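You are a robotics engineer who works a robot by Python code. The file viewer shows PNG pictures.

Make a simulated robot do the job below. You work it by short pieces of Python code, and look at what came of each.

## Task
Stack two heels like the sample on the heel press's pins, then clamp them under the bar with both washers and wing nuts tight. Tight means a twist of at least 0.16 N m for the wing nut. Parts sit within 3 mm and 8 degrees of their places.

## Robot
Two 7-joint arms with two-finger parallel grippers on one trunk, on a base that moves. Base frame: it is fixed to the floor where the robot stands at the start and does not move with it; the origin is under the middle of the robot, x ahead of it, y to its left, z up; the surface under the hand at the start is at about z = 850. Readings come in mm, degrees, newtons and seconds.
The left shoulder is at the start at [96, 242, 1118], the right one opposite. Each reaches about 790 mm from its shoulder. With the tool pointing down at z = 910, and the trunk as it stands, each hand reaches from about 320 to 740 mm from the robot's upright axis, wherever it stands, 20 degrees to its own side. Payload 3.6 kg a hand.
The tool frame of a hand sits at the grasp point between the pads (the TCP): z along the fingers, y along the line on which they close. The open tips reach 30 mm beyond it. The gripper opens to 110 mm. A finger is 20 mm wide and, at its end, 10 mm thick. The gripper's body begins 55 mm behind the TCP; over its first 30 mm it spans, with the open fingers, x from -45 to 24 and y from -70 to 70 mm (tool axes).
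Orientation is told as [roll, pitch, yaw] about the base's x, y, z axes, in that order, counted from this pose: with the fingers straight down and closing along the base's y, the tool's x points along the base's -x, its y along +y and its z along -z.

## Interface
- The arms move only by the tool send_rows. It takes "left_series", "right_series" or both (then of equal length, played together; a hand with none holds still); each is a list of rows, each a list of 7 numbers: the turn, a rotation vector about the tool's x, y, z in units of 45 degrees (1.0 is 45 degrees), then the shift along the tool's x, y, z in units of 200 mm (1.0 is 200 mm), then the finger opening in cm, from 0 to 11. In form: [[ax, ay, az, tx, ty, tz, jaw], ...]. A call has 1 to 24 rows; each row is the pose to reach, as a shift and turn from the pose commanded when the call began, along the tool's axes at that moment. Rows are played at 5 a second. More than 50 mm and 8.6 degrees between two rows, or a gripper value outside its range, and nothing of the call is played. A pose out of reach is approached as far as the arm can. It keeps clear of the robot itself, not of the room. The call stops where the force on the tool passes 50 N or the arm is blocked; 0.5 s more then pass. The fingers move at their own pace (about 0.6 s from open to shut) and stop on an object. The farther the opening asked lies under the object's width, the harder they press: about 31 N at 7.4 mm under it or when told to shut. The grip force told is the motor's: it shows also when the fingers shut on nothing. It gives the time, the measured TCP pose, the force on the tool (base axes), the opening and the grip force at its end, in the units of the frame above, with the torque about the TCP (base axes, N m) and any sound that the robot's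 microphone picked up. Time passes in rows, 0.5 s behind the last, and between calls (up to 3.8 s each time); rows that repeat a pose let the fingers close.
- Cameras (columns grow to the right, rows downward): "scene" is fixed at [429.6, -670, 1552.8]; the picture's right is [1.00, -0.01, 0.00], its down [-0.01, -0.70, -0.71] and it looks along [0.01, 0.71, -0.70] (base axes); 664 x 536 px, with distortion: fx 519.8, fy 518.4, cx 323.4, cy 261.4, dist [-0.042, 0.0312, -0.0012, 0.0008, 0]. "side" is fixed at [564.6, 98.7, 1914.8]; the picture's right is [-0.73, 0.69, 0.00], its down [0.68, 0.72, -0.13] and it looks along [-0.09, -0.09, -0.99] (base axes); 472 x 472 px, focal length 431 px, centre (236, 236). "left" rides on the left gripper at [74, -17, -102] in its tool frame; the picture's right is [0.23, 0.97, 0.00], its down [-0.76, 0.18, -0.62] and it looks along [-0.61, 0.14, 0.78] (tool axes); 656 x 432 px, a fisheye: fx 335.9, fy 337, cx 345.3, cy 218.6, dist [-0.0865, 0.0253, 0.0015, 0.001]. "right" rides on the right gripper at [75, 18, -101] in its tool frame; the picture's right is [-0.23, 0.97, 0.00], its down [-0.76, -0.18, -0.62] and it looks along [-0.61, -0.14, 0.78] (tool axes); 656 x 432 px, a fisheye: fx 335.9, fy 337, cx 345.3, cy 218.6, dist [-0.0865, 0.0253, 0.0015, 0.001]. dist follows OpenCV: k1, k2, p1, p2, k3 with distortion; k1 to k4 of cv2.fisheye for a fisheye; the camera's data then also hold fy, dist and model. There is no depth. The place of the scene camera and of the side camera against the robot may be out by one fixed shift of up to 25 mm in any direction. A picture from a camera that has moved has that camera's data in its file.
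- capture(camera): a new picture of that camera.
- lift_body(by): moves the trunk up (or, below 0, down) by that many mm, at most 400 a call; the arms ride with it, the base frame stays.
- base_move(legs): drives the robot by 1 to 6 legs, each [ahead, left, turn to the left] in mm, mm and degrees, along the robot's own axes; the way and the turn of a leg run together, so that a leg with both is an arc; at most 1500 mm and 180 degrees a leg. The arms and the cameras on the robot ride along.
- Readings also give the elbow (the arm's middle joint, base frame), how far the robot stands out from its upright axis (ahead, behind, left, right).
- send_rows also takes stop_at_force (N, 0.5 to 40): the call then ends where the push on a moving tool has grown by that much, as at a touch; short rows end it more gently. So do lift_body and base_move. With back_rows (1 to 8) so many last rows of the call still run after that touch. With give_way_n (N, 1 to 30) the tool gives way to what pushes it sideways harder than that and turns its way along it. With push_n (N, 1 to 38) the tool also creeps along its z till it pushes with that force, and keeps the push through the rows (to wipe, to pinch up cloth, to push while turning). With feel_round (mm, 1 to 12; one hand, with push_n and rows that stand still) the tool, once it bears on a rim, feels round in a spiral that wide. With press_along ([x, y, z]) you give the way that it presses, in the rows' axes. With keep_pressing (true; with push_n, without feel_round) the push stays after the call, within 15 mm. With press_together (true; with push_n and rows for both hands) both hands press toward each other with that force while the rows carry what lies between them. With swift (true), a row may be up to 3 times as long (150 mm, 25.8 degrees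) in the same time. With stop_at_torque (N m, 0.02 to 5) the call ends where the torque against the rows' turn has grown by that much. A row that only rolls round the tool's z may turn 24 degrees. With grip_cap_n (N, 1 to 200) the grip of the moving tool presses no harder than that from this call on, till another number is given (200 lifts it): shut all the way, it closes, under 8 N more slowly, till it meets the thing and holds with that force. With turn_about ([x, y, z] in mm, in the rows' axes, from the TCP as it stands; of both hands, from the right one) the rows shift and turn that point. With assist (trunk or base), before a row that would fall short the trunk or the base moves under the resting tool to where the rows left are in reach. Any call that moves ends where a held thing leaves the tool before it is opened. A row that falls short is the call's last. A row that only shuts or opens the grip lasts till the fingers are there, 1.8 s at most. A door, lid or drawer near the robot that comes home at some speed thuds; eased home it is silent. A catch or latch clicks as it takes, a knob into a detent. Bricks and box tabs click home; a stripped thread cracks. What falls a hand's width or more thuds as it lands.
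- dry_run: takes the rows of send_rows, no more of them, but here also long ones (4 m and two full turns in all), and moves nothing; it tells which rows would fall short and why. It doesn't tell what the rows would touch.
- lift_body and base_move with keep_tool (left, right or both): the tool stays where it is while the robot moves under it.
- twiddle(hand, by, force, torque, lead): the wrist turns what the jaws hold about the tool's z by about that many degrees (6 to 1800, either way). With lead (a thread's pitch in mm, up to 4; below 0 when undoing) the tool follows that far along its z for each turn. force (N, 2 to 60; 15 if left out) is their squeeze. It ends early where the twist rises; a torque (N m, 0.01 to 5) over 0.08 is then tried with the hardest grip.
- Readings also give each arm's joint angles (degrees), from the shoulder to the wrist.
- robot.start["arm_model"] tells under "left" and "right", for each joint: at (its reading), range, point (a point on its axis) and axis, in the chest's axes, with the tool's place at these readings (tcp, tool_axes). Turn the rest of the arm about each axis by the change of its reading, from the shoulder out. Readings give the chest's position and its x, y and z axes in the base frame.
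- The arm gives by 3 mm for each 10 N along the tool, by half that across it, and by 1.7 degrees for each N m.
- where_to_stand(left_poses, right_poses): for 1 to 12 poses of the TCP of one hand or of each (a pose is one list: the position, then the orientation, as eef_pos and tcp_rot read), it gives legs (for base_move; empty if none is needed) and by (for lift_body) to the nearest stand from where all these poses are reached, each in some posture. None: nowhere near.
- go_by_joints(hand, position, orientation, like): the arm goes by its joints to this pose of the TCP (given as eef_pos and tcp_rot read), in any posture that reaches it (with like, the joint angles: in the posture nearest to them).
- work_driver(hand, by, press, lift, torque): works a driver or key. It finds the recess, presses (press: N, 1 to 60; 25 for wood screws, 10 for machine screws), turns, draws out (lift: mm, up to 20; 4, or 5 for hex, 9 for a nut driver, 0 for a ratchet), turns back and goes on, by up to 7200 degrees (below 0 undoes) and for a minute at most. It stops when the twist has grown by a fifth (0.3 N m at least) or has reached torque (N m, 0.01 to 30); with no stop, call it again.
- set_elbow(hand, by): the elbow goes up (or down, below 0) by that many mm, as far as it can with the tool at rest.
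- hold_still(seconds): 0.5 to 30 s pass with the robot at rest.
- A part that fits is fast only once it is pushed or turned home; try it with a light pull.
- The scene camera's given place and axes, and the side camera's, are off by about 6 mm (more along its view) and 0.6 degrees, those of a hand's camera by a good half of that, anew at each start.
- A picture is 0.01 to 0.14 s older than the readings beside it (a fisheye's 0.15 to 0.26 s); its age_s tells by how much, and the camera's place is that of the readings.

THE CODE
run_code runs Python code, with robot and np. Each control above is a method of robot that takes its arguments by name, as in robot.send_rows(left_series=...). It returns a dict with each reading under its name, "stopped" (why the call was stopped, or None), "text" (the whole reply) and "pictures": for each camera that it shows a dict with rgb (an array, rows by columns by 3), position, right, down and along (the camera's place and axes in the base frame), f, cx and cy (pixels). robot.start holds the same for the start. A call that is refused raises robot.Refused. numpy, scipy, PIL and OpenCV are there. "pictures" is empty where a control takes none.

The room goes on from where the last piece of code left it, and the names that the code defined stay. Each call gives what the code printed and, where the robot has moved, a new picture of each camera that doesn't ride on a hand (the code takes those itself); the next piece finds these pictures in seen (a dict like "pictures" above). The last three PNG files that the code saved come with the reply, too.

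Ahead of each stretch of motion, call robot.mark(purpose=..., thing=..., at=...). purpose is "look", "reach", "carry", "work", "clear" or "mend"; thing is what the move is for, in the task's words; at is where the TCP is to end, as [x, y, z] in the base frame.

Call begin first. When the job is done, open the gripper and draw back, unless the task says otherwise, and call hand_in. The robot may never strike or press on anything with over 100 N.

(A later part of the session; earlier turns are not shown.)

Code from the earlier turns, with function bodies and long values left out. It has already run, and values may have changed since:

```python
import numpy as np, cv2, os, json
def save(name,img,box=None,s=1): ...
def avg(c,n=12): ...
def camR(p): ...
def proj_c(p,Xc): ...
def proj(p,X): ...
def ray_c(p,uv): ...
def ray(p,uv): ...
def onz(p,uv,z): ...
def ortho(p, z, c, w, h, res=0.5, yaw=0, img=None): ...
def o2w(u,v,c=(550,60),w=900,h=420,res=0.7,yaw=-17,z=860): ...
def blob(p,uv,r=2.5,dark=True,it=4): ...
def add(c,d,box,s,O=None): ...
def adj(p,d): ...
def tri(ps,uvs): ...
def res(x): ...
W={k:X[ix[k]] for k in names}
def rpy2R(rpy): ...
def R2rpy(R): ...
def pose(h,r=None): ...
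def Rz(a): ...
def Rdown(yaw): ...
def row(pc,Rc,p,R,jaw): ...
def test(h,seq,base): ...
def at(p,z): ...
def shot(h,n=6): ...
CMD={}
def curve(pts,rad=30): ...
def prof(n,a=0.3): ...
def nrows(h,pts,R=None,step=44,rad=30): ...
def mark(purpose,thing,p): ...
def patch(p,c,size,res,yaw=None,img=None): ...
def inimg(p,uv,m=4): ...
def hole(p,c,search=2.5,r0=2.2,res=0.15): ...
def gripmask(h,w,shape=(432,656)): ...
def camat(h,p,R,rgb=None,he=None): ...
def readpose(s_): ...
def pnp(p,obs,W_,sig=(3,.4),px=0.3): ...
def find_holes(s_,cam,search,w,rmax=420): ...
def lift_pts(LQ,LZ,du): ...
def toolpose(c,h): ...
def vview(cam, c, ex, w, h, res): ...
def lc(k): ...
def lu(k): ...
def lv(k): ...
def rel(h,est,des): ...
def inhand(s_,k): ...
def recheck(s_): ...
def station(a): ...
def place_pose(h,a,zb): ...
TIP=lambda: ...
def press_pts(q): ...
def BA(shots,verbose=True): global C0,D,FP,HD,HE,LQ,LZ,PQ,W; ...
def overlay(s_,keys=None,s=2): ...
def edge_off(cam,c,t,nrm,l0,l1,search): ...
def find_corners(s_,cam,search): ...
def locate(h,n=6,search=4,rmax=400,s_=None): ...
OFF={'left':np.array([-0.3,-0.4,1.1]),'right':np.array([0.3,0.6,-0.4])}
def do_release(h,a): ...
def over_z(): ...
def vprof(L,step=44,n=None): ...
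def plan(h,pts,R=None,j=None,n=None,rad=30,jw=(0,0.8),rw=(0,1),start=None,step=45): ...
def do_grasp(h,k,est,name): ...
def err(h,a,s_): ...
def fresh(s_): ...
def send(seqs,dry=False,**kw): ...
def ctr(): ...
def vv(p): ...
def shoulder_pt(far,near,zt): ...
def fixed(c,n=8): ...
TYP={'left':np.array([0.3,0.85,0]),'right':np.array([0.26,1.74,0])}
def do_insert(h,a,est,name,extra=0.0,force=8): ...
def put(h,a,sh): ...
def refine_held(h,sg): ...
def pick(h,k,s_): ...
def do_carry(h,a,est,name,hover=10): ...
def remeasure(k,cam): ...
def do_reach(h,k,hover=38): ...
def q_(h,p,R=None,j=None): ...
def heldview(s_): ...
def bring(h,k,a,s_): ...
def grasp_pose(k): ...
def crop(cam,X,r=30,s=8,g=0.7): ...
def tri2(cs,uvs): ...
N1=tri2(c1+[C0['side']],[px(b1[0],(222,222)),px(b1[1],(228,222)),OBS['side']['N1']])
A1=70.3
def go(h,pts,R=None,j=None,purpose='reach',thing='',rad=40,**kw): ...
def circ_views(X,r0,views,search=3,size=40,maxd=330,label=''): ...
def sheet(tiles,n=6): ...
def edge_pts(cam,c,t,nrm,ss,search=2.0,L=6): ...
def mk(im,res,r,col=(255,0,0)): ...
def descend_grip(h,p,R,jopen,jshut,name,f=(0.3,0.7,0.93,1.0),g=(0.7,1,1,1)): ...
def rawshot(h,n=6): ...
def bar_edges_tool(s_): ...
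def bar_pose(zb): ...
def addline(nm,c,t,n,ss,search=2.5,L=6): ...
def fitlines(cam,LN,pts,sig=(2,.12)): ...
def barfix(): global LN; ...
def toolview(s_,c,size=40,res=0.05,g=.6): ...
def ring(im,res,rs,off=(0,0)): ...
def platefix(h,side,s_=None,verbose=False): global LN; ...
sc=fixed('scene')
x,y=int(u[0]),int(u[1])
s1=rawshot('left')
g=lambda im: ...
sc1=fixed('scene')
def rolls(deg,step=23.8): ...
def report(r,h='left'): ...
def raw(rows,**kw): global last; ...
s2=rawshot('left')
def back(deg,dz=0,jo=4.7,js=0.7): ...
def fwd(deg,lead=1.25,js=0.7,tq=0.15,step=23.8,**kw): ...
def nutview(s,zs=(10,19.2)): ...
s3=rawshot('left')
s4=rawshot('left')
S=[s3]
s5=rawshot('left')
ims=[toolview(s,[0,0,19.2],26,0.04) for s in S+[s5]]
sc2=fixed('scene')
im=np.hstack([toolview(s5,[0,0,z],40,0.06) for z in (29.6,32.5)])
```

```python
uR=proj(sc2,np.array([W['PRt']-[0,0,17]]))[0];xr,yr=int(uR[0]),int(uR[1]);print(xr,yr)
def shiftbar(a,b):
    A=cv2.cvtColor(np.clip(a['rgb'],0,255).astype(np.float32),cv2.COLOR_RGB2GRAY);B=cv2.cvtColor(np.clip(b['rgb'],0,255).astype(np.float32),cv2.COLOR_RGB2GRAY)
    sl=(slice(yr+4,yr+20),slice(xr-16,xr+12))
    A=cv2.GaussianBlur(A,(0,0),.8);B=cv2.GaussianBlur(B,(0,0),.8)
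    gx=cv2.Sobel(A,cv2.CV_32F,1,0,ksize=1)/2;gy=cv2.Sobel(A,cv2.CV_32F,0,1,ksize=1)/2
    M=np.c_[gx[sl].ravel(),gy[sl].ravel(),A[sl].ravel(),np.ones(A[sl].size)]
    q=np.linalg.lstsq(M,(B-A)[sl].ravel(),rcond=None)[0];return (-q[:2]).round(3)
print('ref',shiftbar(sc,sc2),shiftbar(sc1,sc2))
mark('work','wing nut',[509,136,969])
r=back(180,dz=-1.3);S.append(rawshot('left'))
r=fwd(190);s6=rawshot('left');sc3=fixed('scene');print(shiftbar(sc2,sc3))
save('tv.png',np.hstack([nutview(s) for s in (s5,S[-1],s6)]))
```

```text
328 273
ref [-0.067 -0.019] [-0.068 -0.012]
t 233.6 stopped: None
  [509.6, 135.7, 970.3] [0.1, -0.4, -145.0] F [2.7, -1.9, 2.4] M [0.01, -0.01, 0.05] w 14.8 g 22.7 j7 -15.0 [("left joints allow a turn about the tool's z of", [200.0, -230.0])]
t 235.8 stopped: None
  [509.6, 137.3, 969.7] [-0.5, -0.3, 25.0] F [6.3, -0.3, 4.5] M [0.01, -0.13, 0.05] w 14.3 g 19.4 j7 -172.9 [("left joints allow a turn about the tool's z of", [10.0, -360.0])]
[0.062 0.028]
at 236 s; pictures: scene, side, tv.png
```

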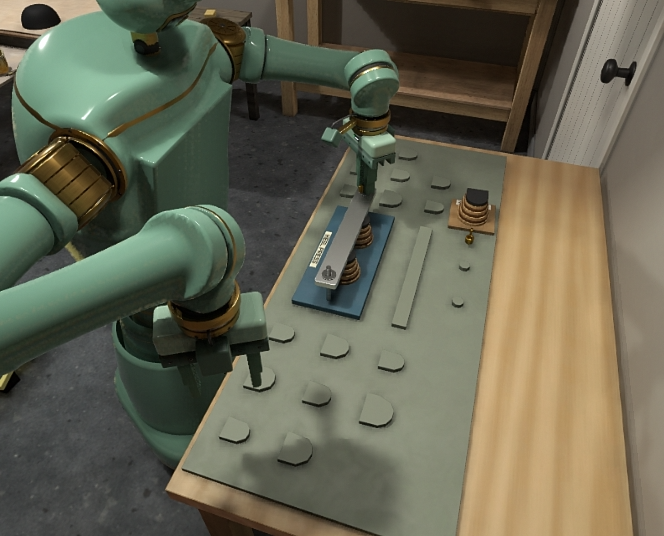

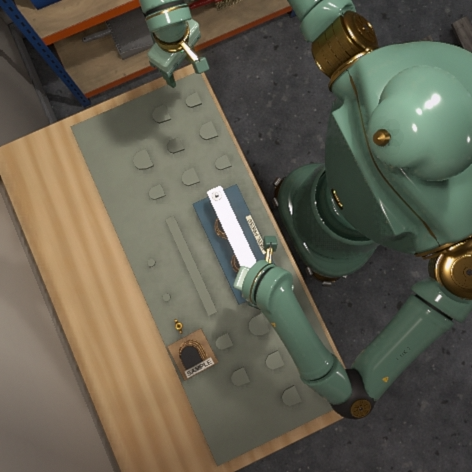

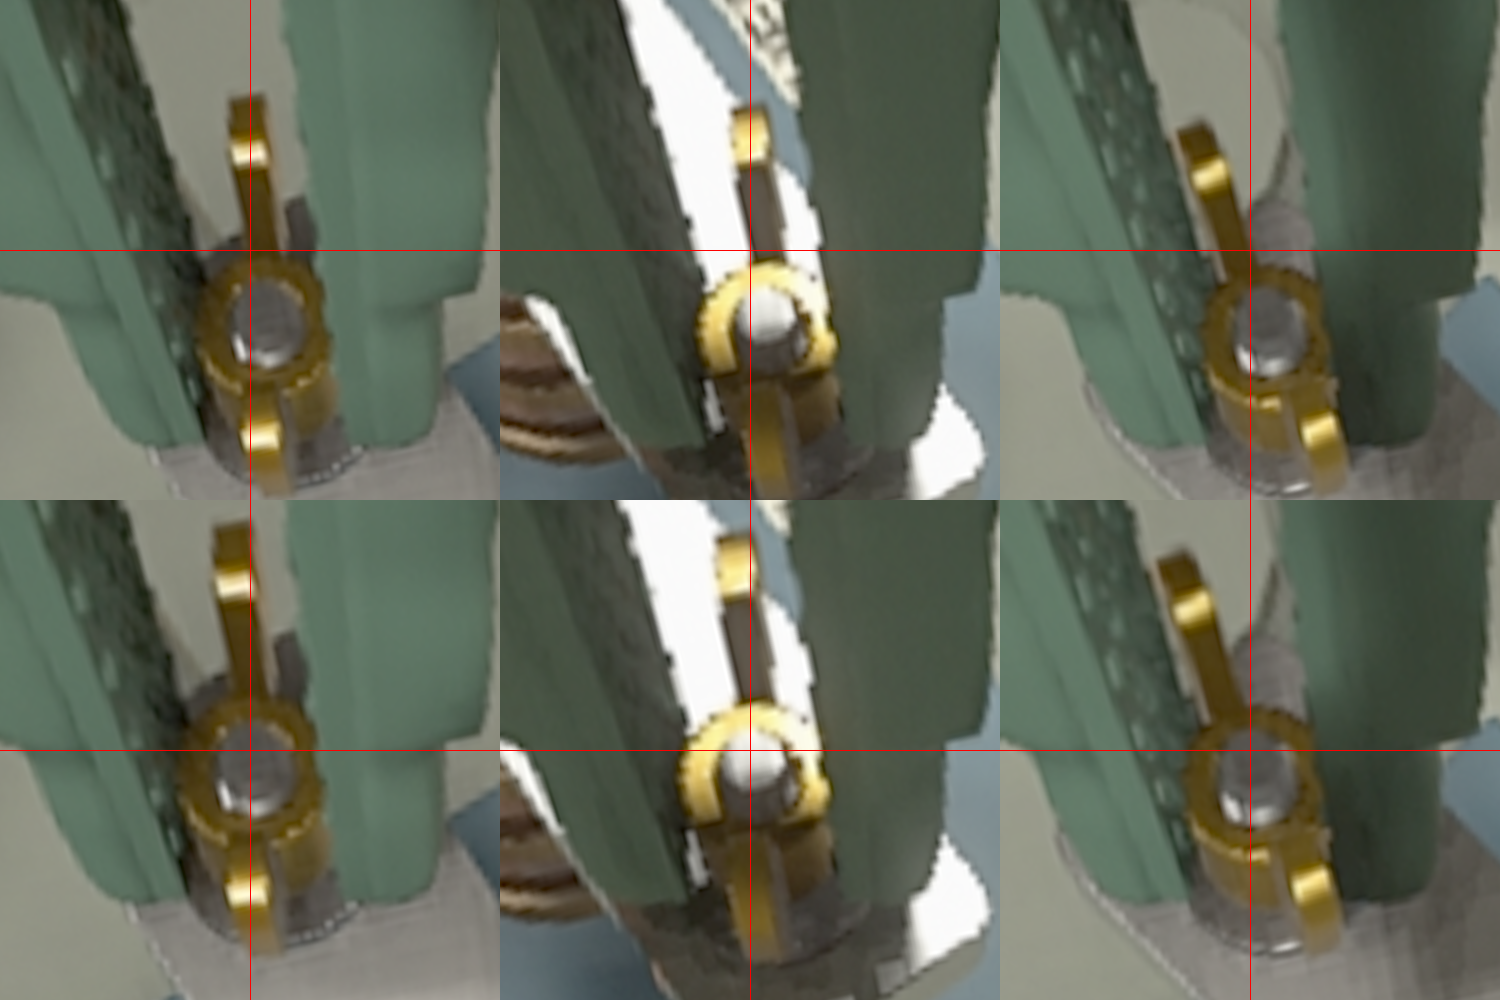

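```python
def back(deg,dz=0,jo=4.7,js=0.7,dxy=(0,0)):
    a=rolls(-deg);d=CMD['left']['R'].T@np.array([dxy[0],dxy[1],-dz])/200
    rows=[[0,0,0,0,0,0,jo]]+[[0,0,x/45,*(d*x/a[-1]).tolist(),jo] for x in a]
    rows+=[rows[-1][:6]+[js]]
    t=robot.dry_run(left_series=rows)['text']
    assert 'every row' in t,t
    return raw(rows)
mark('work','wing nut',[509,136,969])
r=back(200,dz=-0.3,dxy=(0.7,0));S.append(rawshot('left'))
r=fwd(190);s7=rawshot('left');sc4=fixed('scene');print(shiftbar(sc2,sc4),shiftbar(sc3,sc4))
save('tv.png',np.hstack([nutview(s) for s in (s6,S[-1],s7)]))
```

```text
t 240.1 stopped: None
  [508.7, 137.7, 970.6] [0.2, -0.1, -135.0] F [2.0, -0.6, -0.9] M [0.0, -0.06, -0.06] w 15.4 g 26.5 j7 -5.7 [("left joints allow a turn about the tool's z of", [210.0, -220.0])]
t 242.3 stopped: None
  [509.1, 138.0, 970.3] [0.0, -0.2, 34.8] F [3.4, 0.9, 1.0] M [0.02, -0.13, 0.01] w 14.0 g 24.5 j7 -165.4 [("left joints allow a turn about the tool's z of", [20.0, -360.0])]
[0.064 0.026] [ 0.003 -0.002]
at 242 s; pictures: scene, side, tv.png
```

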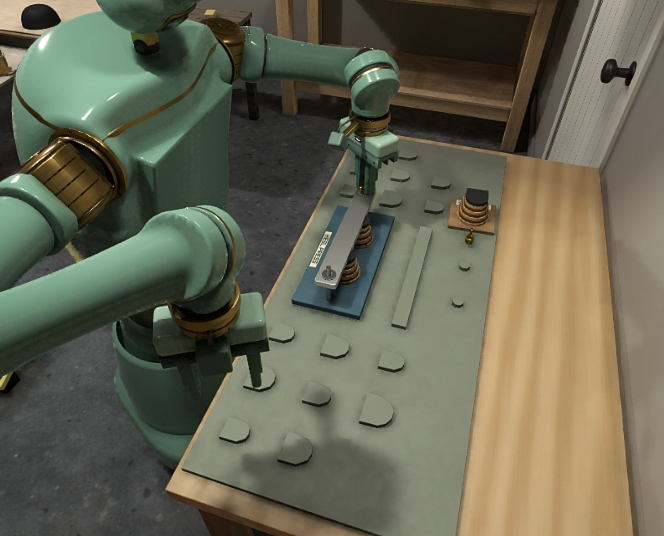

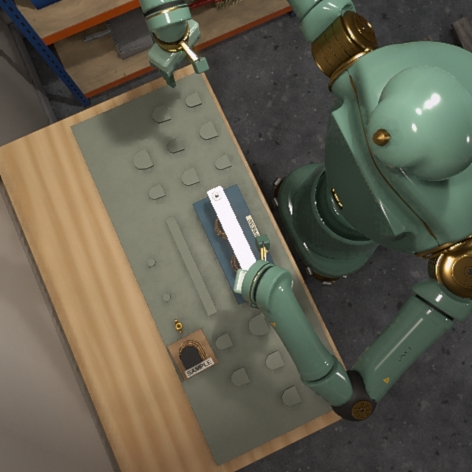

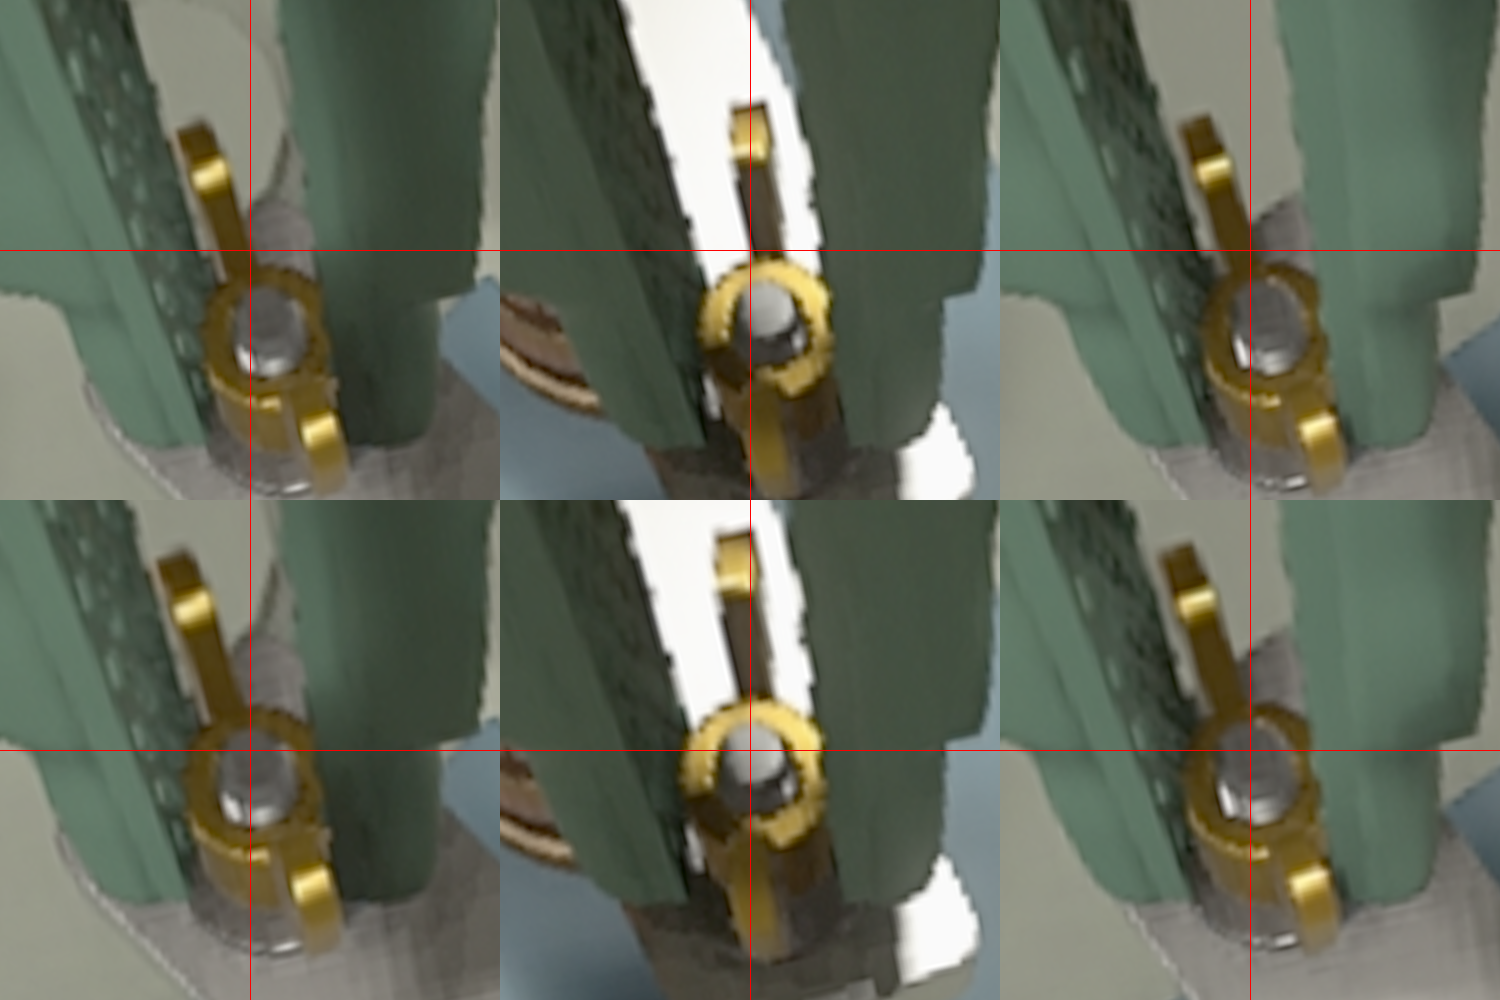

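```python
mark('work','wing nut',[509,136,969])
r=back(200,dz=-0.2);S.append(rawshot('left'))
r=fwd(195,step=15,tq=0.12);s8=rawshot('left');sc5=fixed('scene');print(shiftbar(sc2,sc5),shiftbar(sc4,sc5))
save('tv.png',np.hstack([nutview(s) for s in (s7,S[-1],s8)]))
```

```text
t 245.6 stopped: None
  [508.6, 137.6, 970.2] [-0.1, -0.1, -124.9] F [0.0, 0.5, 1.1] M [0.0, 0.01, 0.03] w 15.0 g 27.3 j7 3.2 [("left joints allow a turn about the tool's z of", [220.0, -210.0])]
t 248.8 stopped: None
  [508.8, 136.9, 968.9] [-0.2, 0.0, 40.1] F [0.3, 0.2, 2.4] M [0.04, 0.01, 0.04] w 14.2 g 24.9 j7 -163.3 [("left joints allow a turn about the tool's z of", [20.0, -360.0])]
[0.084 0.005] [ 0.02 -0.02]
at 249 s; pictures: scene, side, tv.png
```

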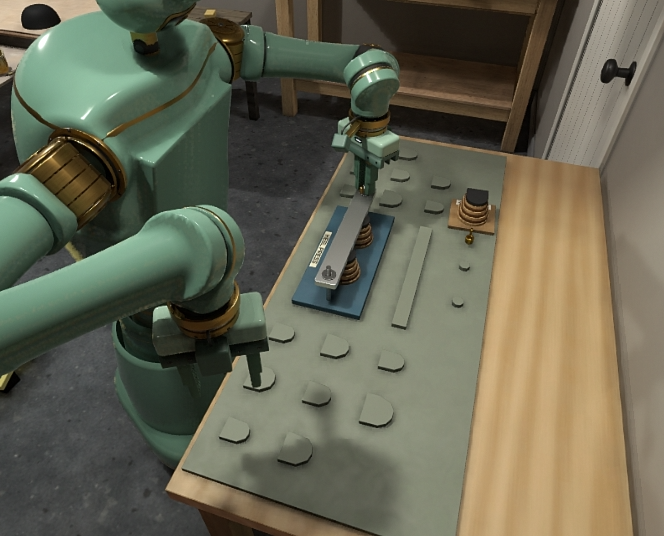

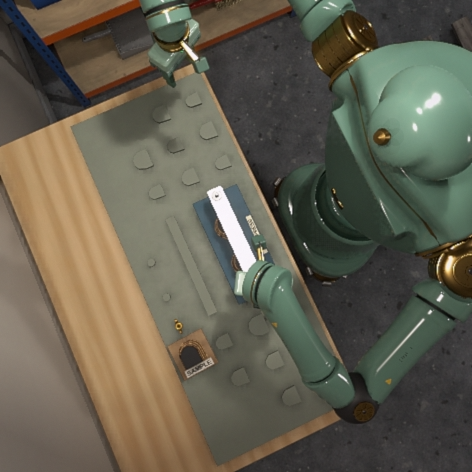

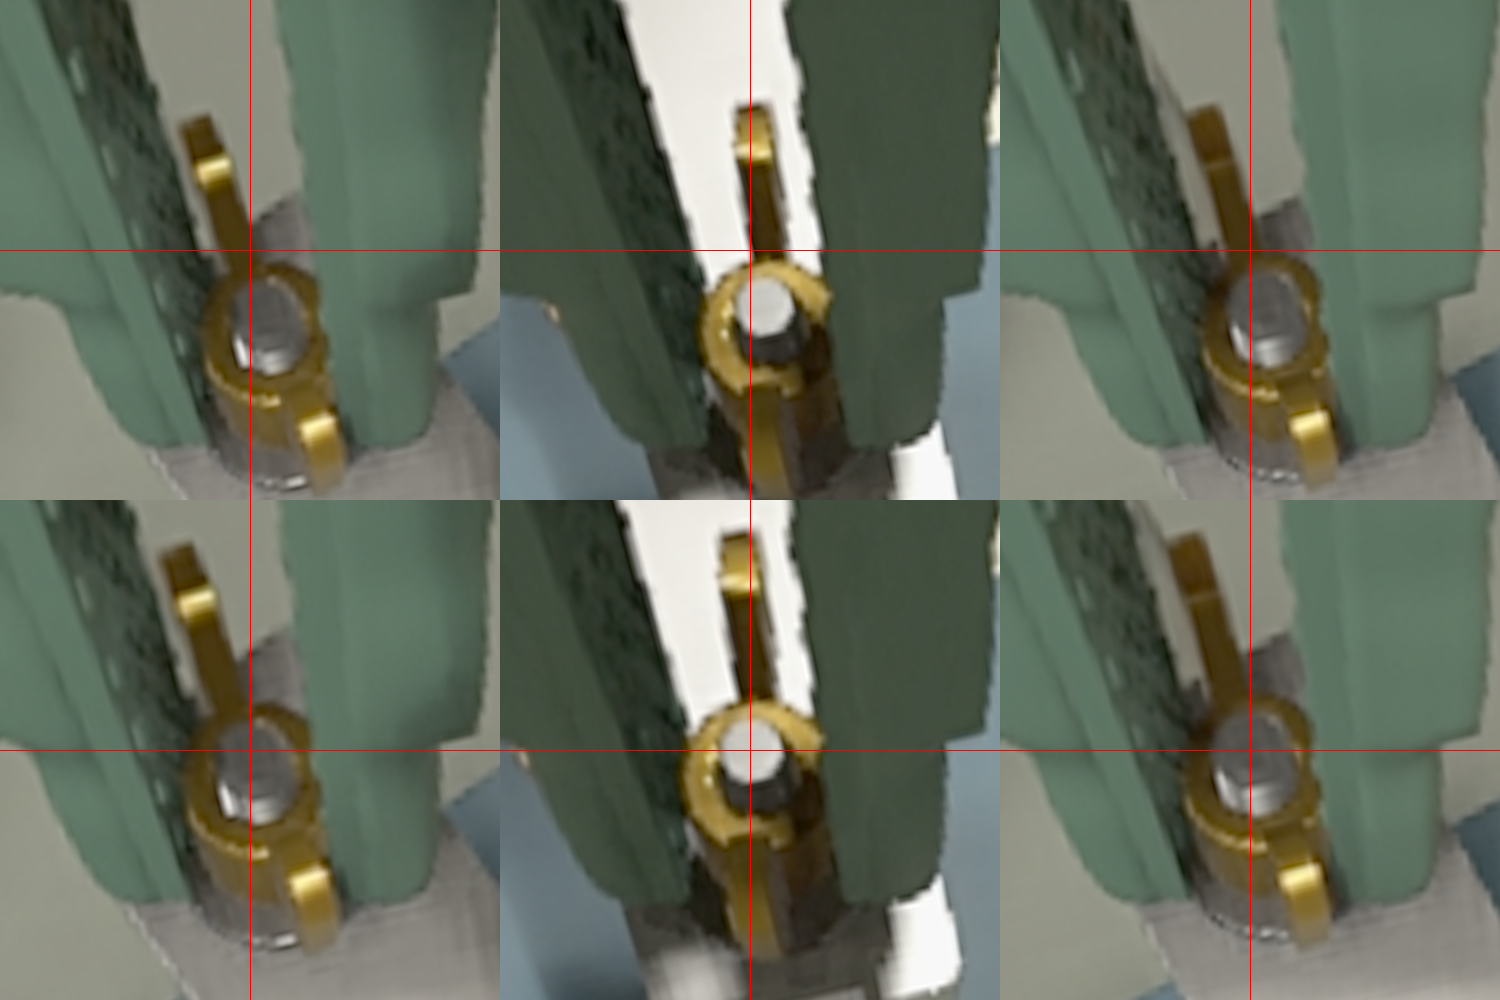

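```python
mark('work','wing nut',[509,136,969])
r=back(197,dz=-0.6);S.append(rawshot('left'))
r=fwd(95,step=9,tq=0.12);s9=rawshot('left');sc6=fixed('scene');print(shiftbar(sc2,sc6),shiftbar(sc4,sc6))
save('tv.png',np.hstack([nutview(s) for s in (s8,S[-1],s9)]))
```

```text
t 252.3 stopped: None
  [508.6, 136.4, 968.6] [-0.1, -0.3, -123.1] F [-1.2, -1.3, 0.6] M [-0.01, 0.01, -0.01] w 15.1 g 26.7 j7 4.5 [("left joints allow a turn about the tool's z of", [220.0, -210.0])]
t 254.2 stopped: stopped in row 4 (left hand): the torque grew by the amount asked; the commanded pose is now the measured one
  [509.1, 136.9, 968.5] [-0.4, -0.1, -147.0] F [-2.1, 1.3, 0.3] M [0.03, 0.05, -0.05] w 13.7 g 24.4 j7 -16.6 [("left joints allow a turn about the tool's z of", [200.0, -230.0]), ('stopped in row 4 (left hand)', 'the torque grew by the amount asked; the commanded pose is now the measured one')]
[ 0.087 -0.008] [ 0.023 -0.033]
at 254 s; pictures: scene, side, tv.png
```

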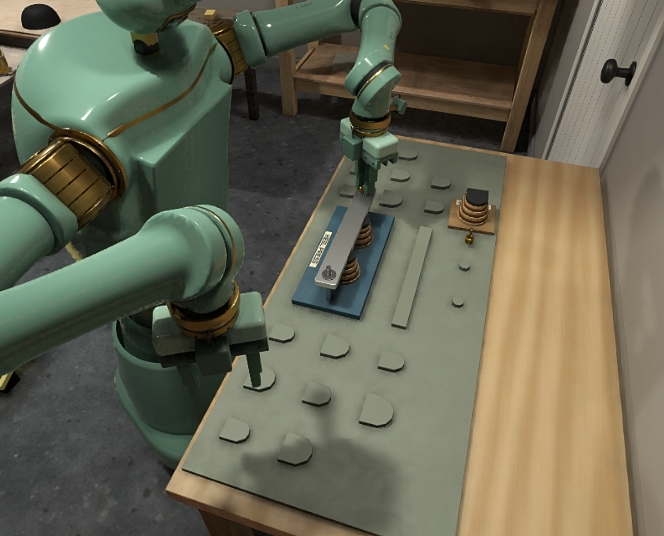

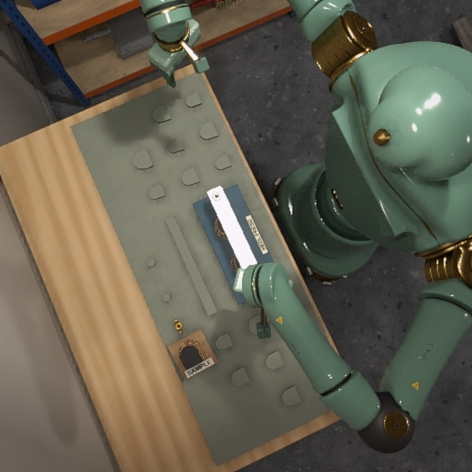

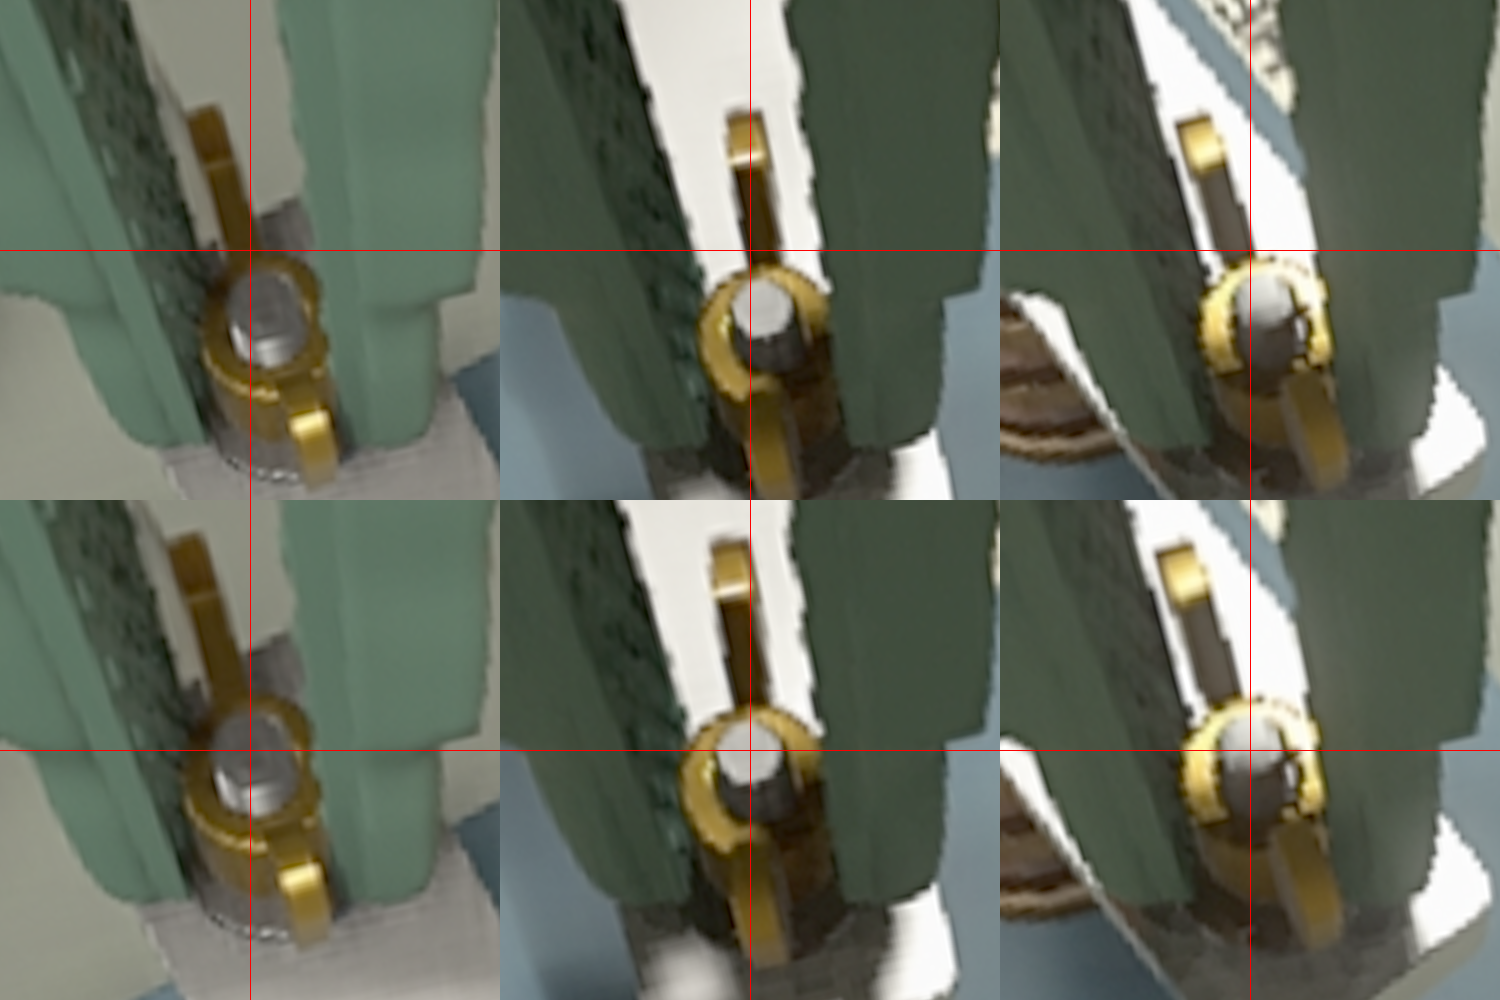

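```python
def sync():
    p,R=pose('left');CMD['left']['p']=p;CMD['left']['R']=R
sync()
mark('work','wing nut',[509,137,968.5])
rows=[[0,0,a/45,0,0,0,0.3] for a in np.arange(1,21)*3.5]
r=raw(rows,stop_at_torque=0.26)
if r['stopped']: sync();CMD['left']['j']=3
s10=rawshot('left');sc7=fixed('scene');print(shiftbar(sc2,sc7),shiftbar(sc4,sc7))
save('tv.png',np.hstack([nutview(s) for s in (s9,s10)]))
print(r['text'])
```

```text
t 256.7 stopped: stopped in row 5 (left hand): the torque grew by the amount asked; the commanded pose is now the measured one
  [508.6, 136.7, 968.5] [-0.3, 0.2, -161.4] F [1.1, -0.3, -0.3] M [0.01, -0.02, 0.0] w 13.7 g 24.4 j7 -28.8 [("left joints allow a turn about the tool's z of", [180.0, -240.0]), ('stopped in row 5 (left hand)', 'the torque grew by the amount asked; the commanded pose is now the measured one')]
[0.079 0.004] [ 0.014 -0.021]
time_s: 256.7
left_eef_pos: [508.6, 136.7, 968.5]
left_tcp_rot: [-0.3, 0.2, -161.4]
left_wrist_force: [1.1, -0.3, -0.3]
left_moment: [0.01, -0.02, 0.0]
left_width: 13.7
left_grip_force: 24.4
left_joint angles: [115.1, 34.1, -96.4, 116.1, 132.8, -104.7, -28.8]
left_elbow: [528.3, 424.0, 1172.2]
right_eef_pos: [309.0, -328.4, 1029.8]
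right_tcp_rot: [0.1, 0.1, -79.1]
right_wrist_force: [0.1, 0.7, 0.3]
right_moment: [0.0, 0.01, -0.02]
right_width: 59.4
right_grip_force: 0.0
right_joint angles: [140.9, 81.1, -111.0, 120.0, -121.8, 127.3, -125.6]
right_elbow: [38.2, -400.0, 1154.8]
left joints allow a turn about the tool's z of: [180.0, -240.0]
trunk travel left (down, up): [-233.0, 530.0]
robot x, y, heading: [56.3, 169.3, -18.4]
stands out: [510.0, 299.0, 455.0, 614.0]
chest position: [128.6, 144.1, 1120.4]
chest axes: [[0.9255, -0.312, -0.2146], [0.3194, 0.9476, 0.0], [0.2034, -0.0685, 0.9767]]
stopped in row 5 (left hand): the torque grew by the amount asked; the commanded pose is now the measured one
at 257 s; pictures: scene, side, tv.png
```

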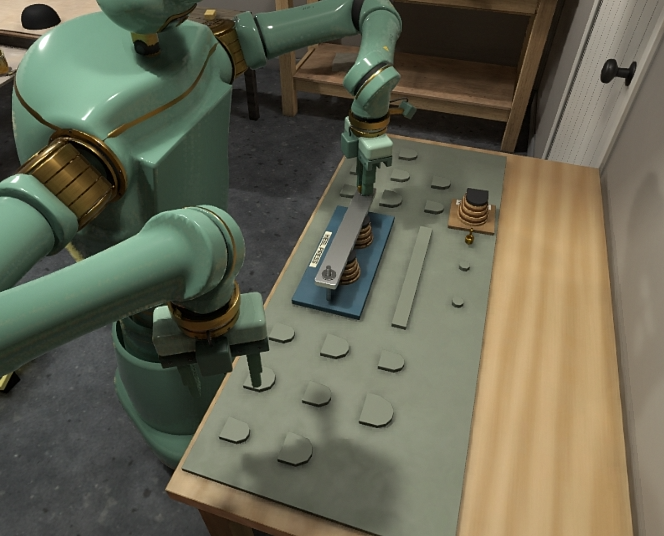

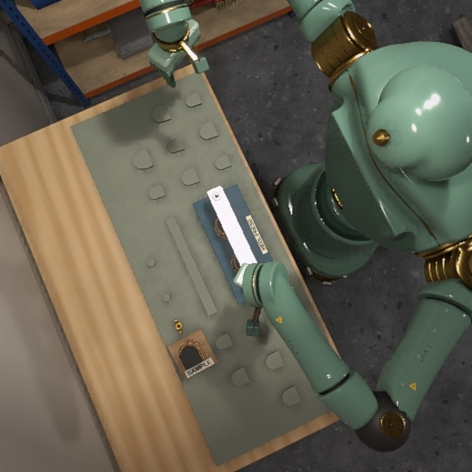

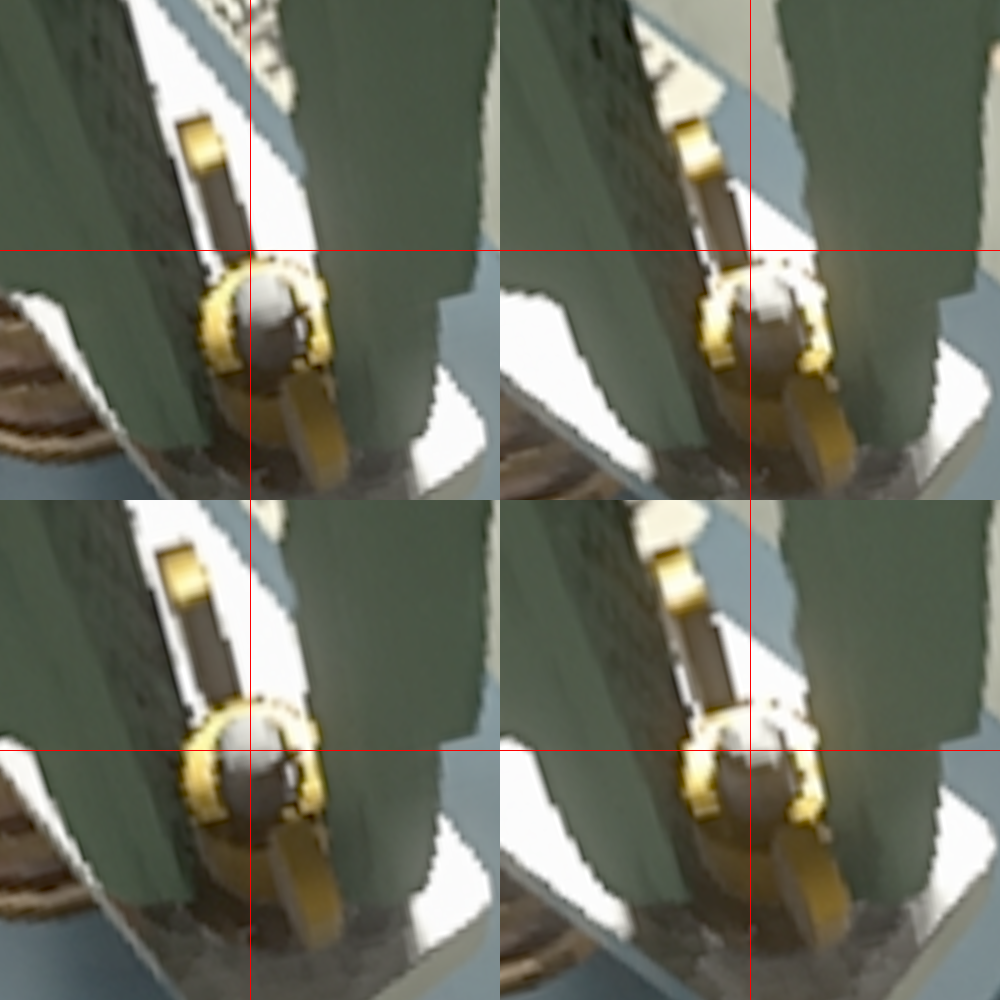

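```python
print(N1,A1,TYP,OFF if 'OFF' in globals() else None)
p=CMD['left']['p'].copy()
mark('clear','wing nut',at(p,1000))
R1=Rdown(A1-180)
st=dict(CMD['left'],j=32)
hov=np.array([N1[0]-0.4,N1[1]-0.9,938])
seq=[q_('left',p,j=32)]+plan('left',[at(p,1015),at(hov,1000)*0.85+at(p,1015)*0.15,hov],R1,32,rad=30,rw=(0.2,0.9),start=st)
t=send({'left':seq},dry=True);print(len(seq),t)
for q in seq: print(q['p'].round(1),R2rpy(q['R']).round(1))
```

```text
[708.12137845  73.47645186 870.58345558] 70.3 {'left': array([0.41764313, 0.91265761, 0.        ]), 'right': array([0.35927821, 1.02561914, 0.        ])} {'left': array([0.82204199, 0.58479331, 3.29449613]), 'right': array([ 0.28957043, -0.1643483 , -1.41144677])}
14 every row is in reach
[508.6 136.7 968.5] [  -0.3    0.2 -161.4]
[508.6 136.7 977.4] [  -0.3    0.2 -161.4]
[510.4 136.1 997.9] [  -0.3    0.2 -161.4]
[ 532.2  129.1 1013. ] [  -0.3    0.2 -160.5]
[ 560.3  120.  1011.1] [  -0.2    0.2 -152.7]
[ 588.4  111.  1009. ] [  -0.2    0.2 -144.8]
[ 616.5  102.  1006.9] [-1.00e-01  1.00e-01 -1.37e+02]
[ 644.5   92.9 1004.8] [-1.000e-01  1.000e-01 -1.292e+02]
[671.5  84.2 997.6] [-0.000e+00  1.000e-01 -1.213e+02]
[690.1  78.3 975.9] [  -0.     0.  -113.5]
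[700.   75.1 954.7] [   0.     0.  -109.7]
[705.5  73.3 942.7] [   0.     0.  -109.7]
[707.5  72.6 938.5] [   0.     0.  -109.7]
[707.7  72.6 938. ] [   0.     0.  -109.7]
at 257 s; pictures: scene, side
```

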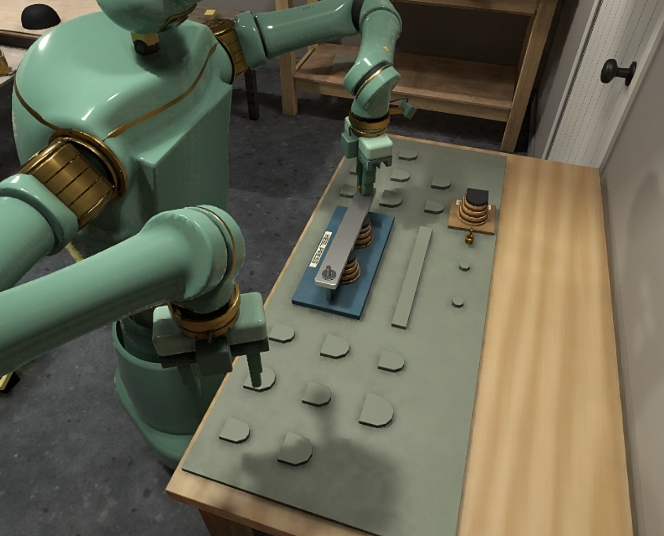

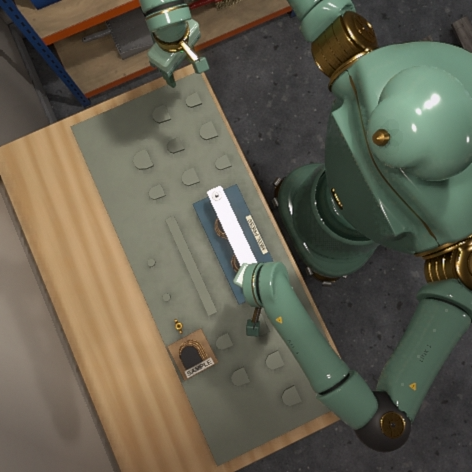

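```python
mark('reach','wing nut',hov)
r=send({'left':seq})
print(r['left_joint angles'])
sh=rawshot('left');print(sh['est'][0],R2rpy(sh['est'][1]))
im=np.hstack([mk(np.clip(patch(sh['cam'],at(N1,z),60,0.08,yaw=A1)[0],0,255).astype(np.uint8),0.08,7.5) for z in (870.6,880)])
save('n.png',g(im))
save('l.png',np.clip(sh['pic']['rgb'],0,255).astype(np.uint8),s=2)
```

```text
t 260.1 stopped: None [("left joints allow a turn about the tool's z of", [160.0, -210.0])]
  left [706.7, 74.0, 939.3] [-0.2, 0.0, -109.4] cmd [707.7  72.6 938. ] F [-0.1, -0.5, 1.1] w 32.0 g 0.0
[109.0, 11.8, -102.3, 52.3, 134.2, -103.4, -19.1]
[706.49585292  73.82746148 939.03731222] [-1.67346347e-01  5.90085960e-02 -1.09412952e+02]
at 260 s; pictures: scene, side, n.png, l.png
```

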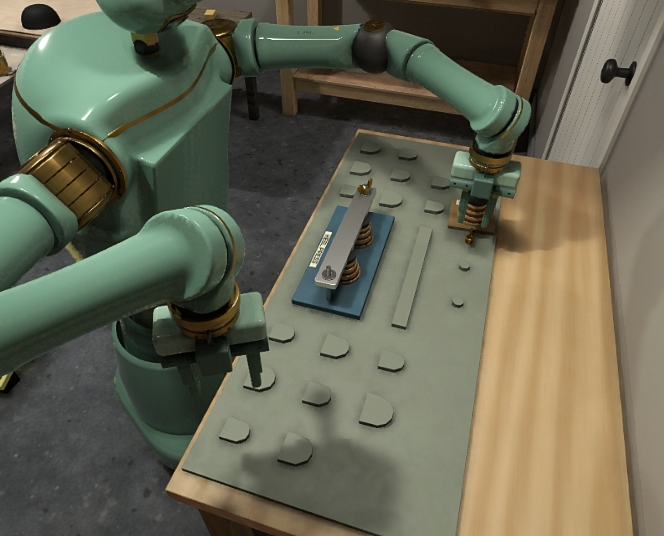

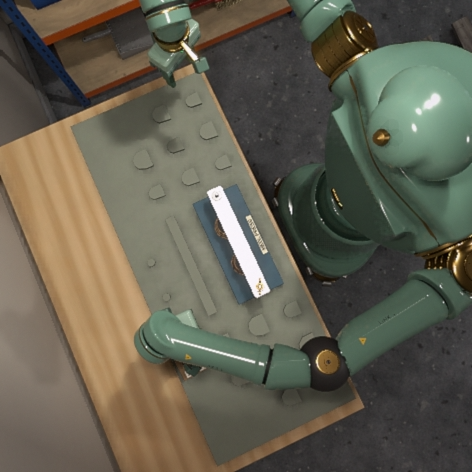

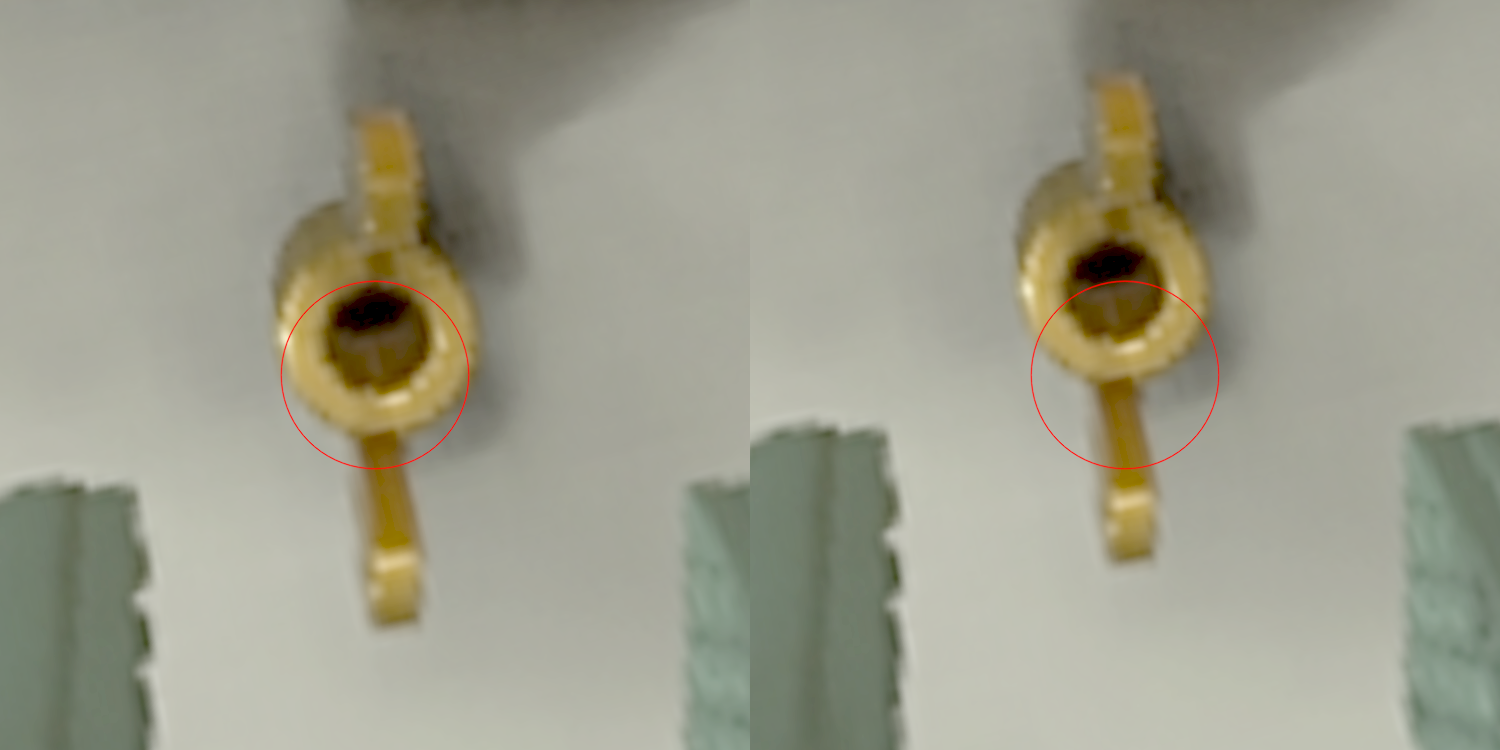

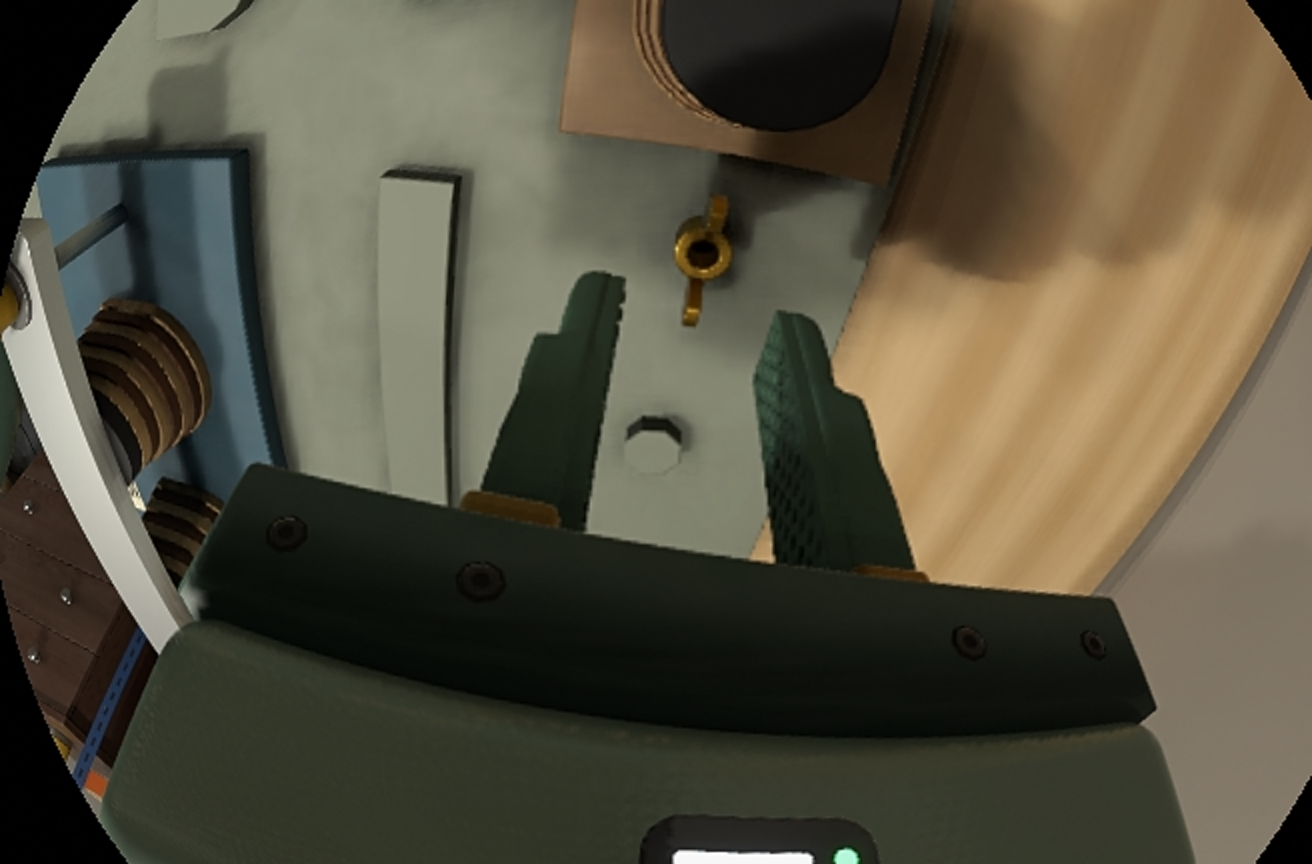

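```python
ea=np.array([np.cos(np.radians(A1)),np.sin(np.radians(A1)),0]);er=np.array([ea[1],-ea[0],0])
X=N1+ea*(375-337)*.08+er*(378-375)*.08;print(X)
ims=[]
for s in (s1,s5,s8):
    ims.append(mk(np.clip(patch(s['cam'],X,60,0.12,yaw=A1)[0],0,255).astype(np.uint8),0.12,7.5))
scn=fixed('scene');ims.append(mk(np.clip(patch(scn,X,60,0.12,yaw=A1)[0],0,255).astype(np.uint8),0.12,7.5))
save('n.png',g(np.hstack(ims)))
print(s1['cam']['position'],sh['cam']['position'])
```

```text
[709.37210096  76.25761945 870.58345558]
[ 458.7524       81.16257875 1073.12956463] [ 715.04987468  148.44057567 1040.63438935]
at 260 s; pictures: n.png
```

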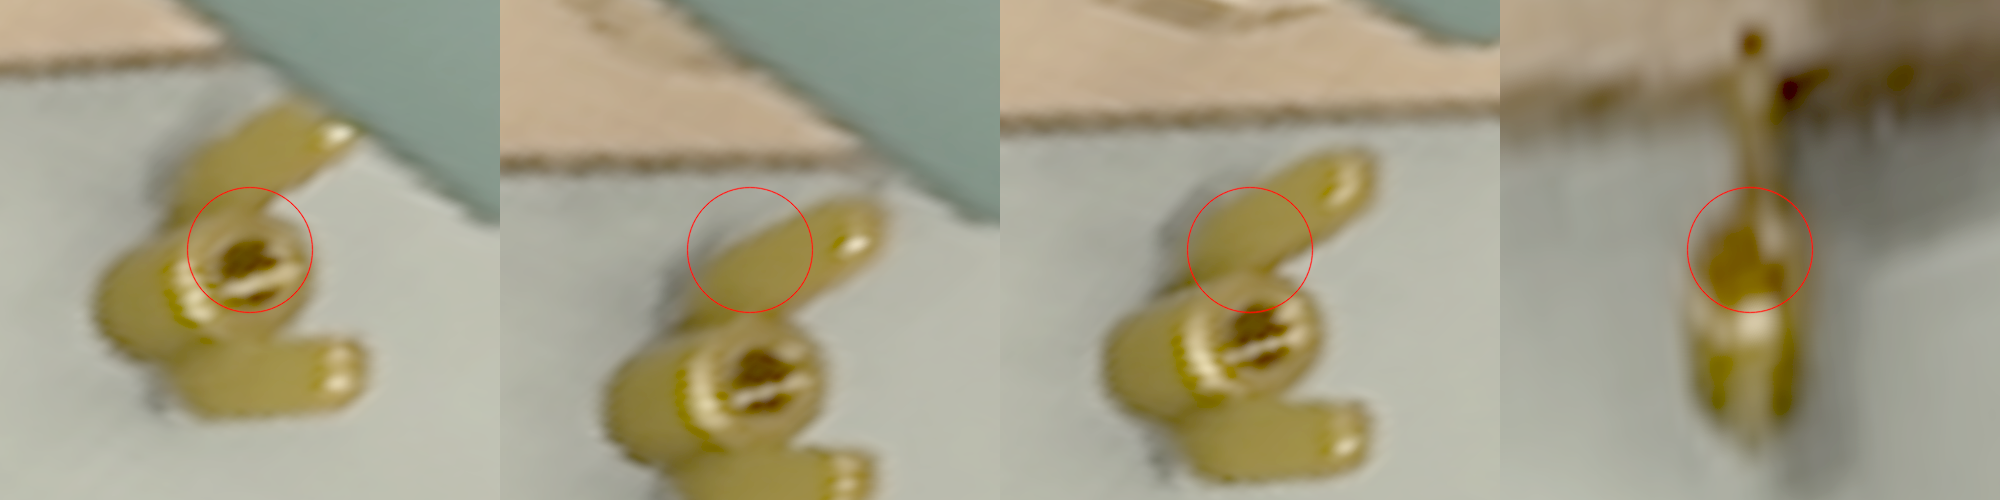

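```python
sh2=rawshot('left');print(sh2['est'][0],R2rpy(sh2['est'][1]),sh2['pic'].get('age_s'),sh2['pic'].keys())
im=np.hstack([mk(np.clip(patch(s['cam'],N1,60,0.08,yaw=A1)[0],0,255).astype(np.uint8),0.08,7.5) for s in (sh,sh2)])
save('n.png',g(im))
try:
    f=platefix('left','L',verbose=True);print(f['est'][0],R2rpy(f['est'][1]))
except Exception as e: print(e)
```

```text
[706.49585292  73.82746148 939.03731222] [-1.67346347e-01  5.90085960e-02 -1.09412952e+02] 0.157 dict_keys(['position', 'right', 'down', 'along', 'f', 'cx', 'cy', 'fy', 'dist', 'model', 'age_s', 'rgb'])
near []
fit [-1.72 -0.78  0.91 -0.02  0.02 -0.01] 0.9
[704.73084024  73.01677181 939.97300201] [-1.77216889e-01  3.90209676e-02 -1.09423358e+02]
at 260 s; pictures: n.png
```

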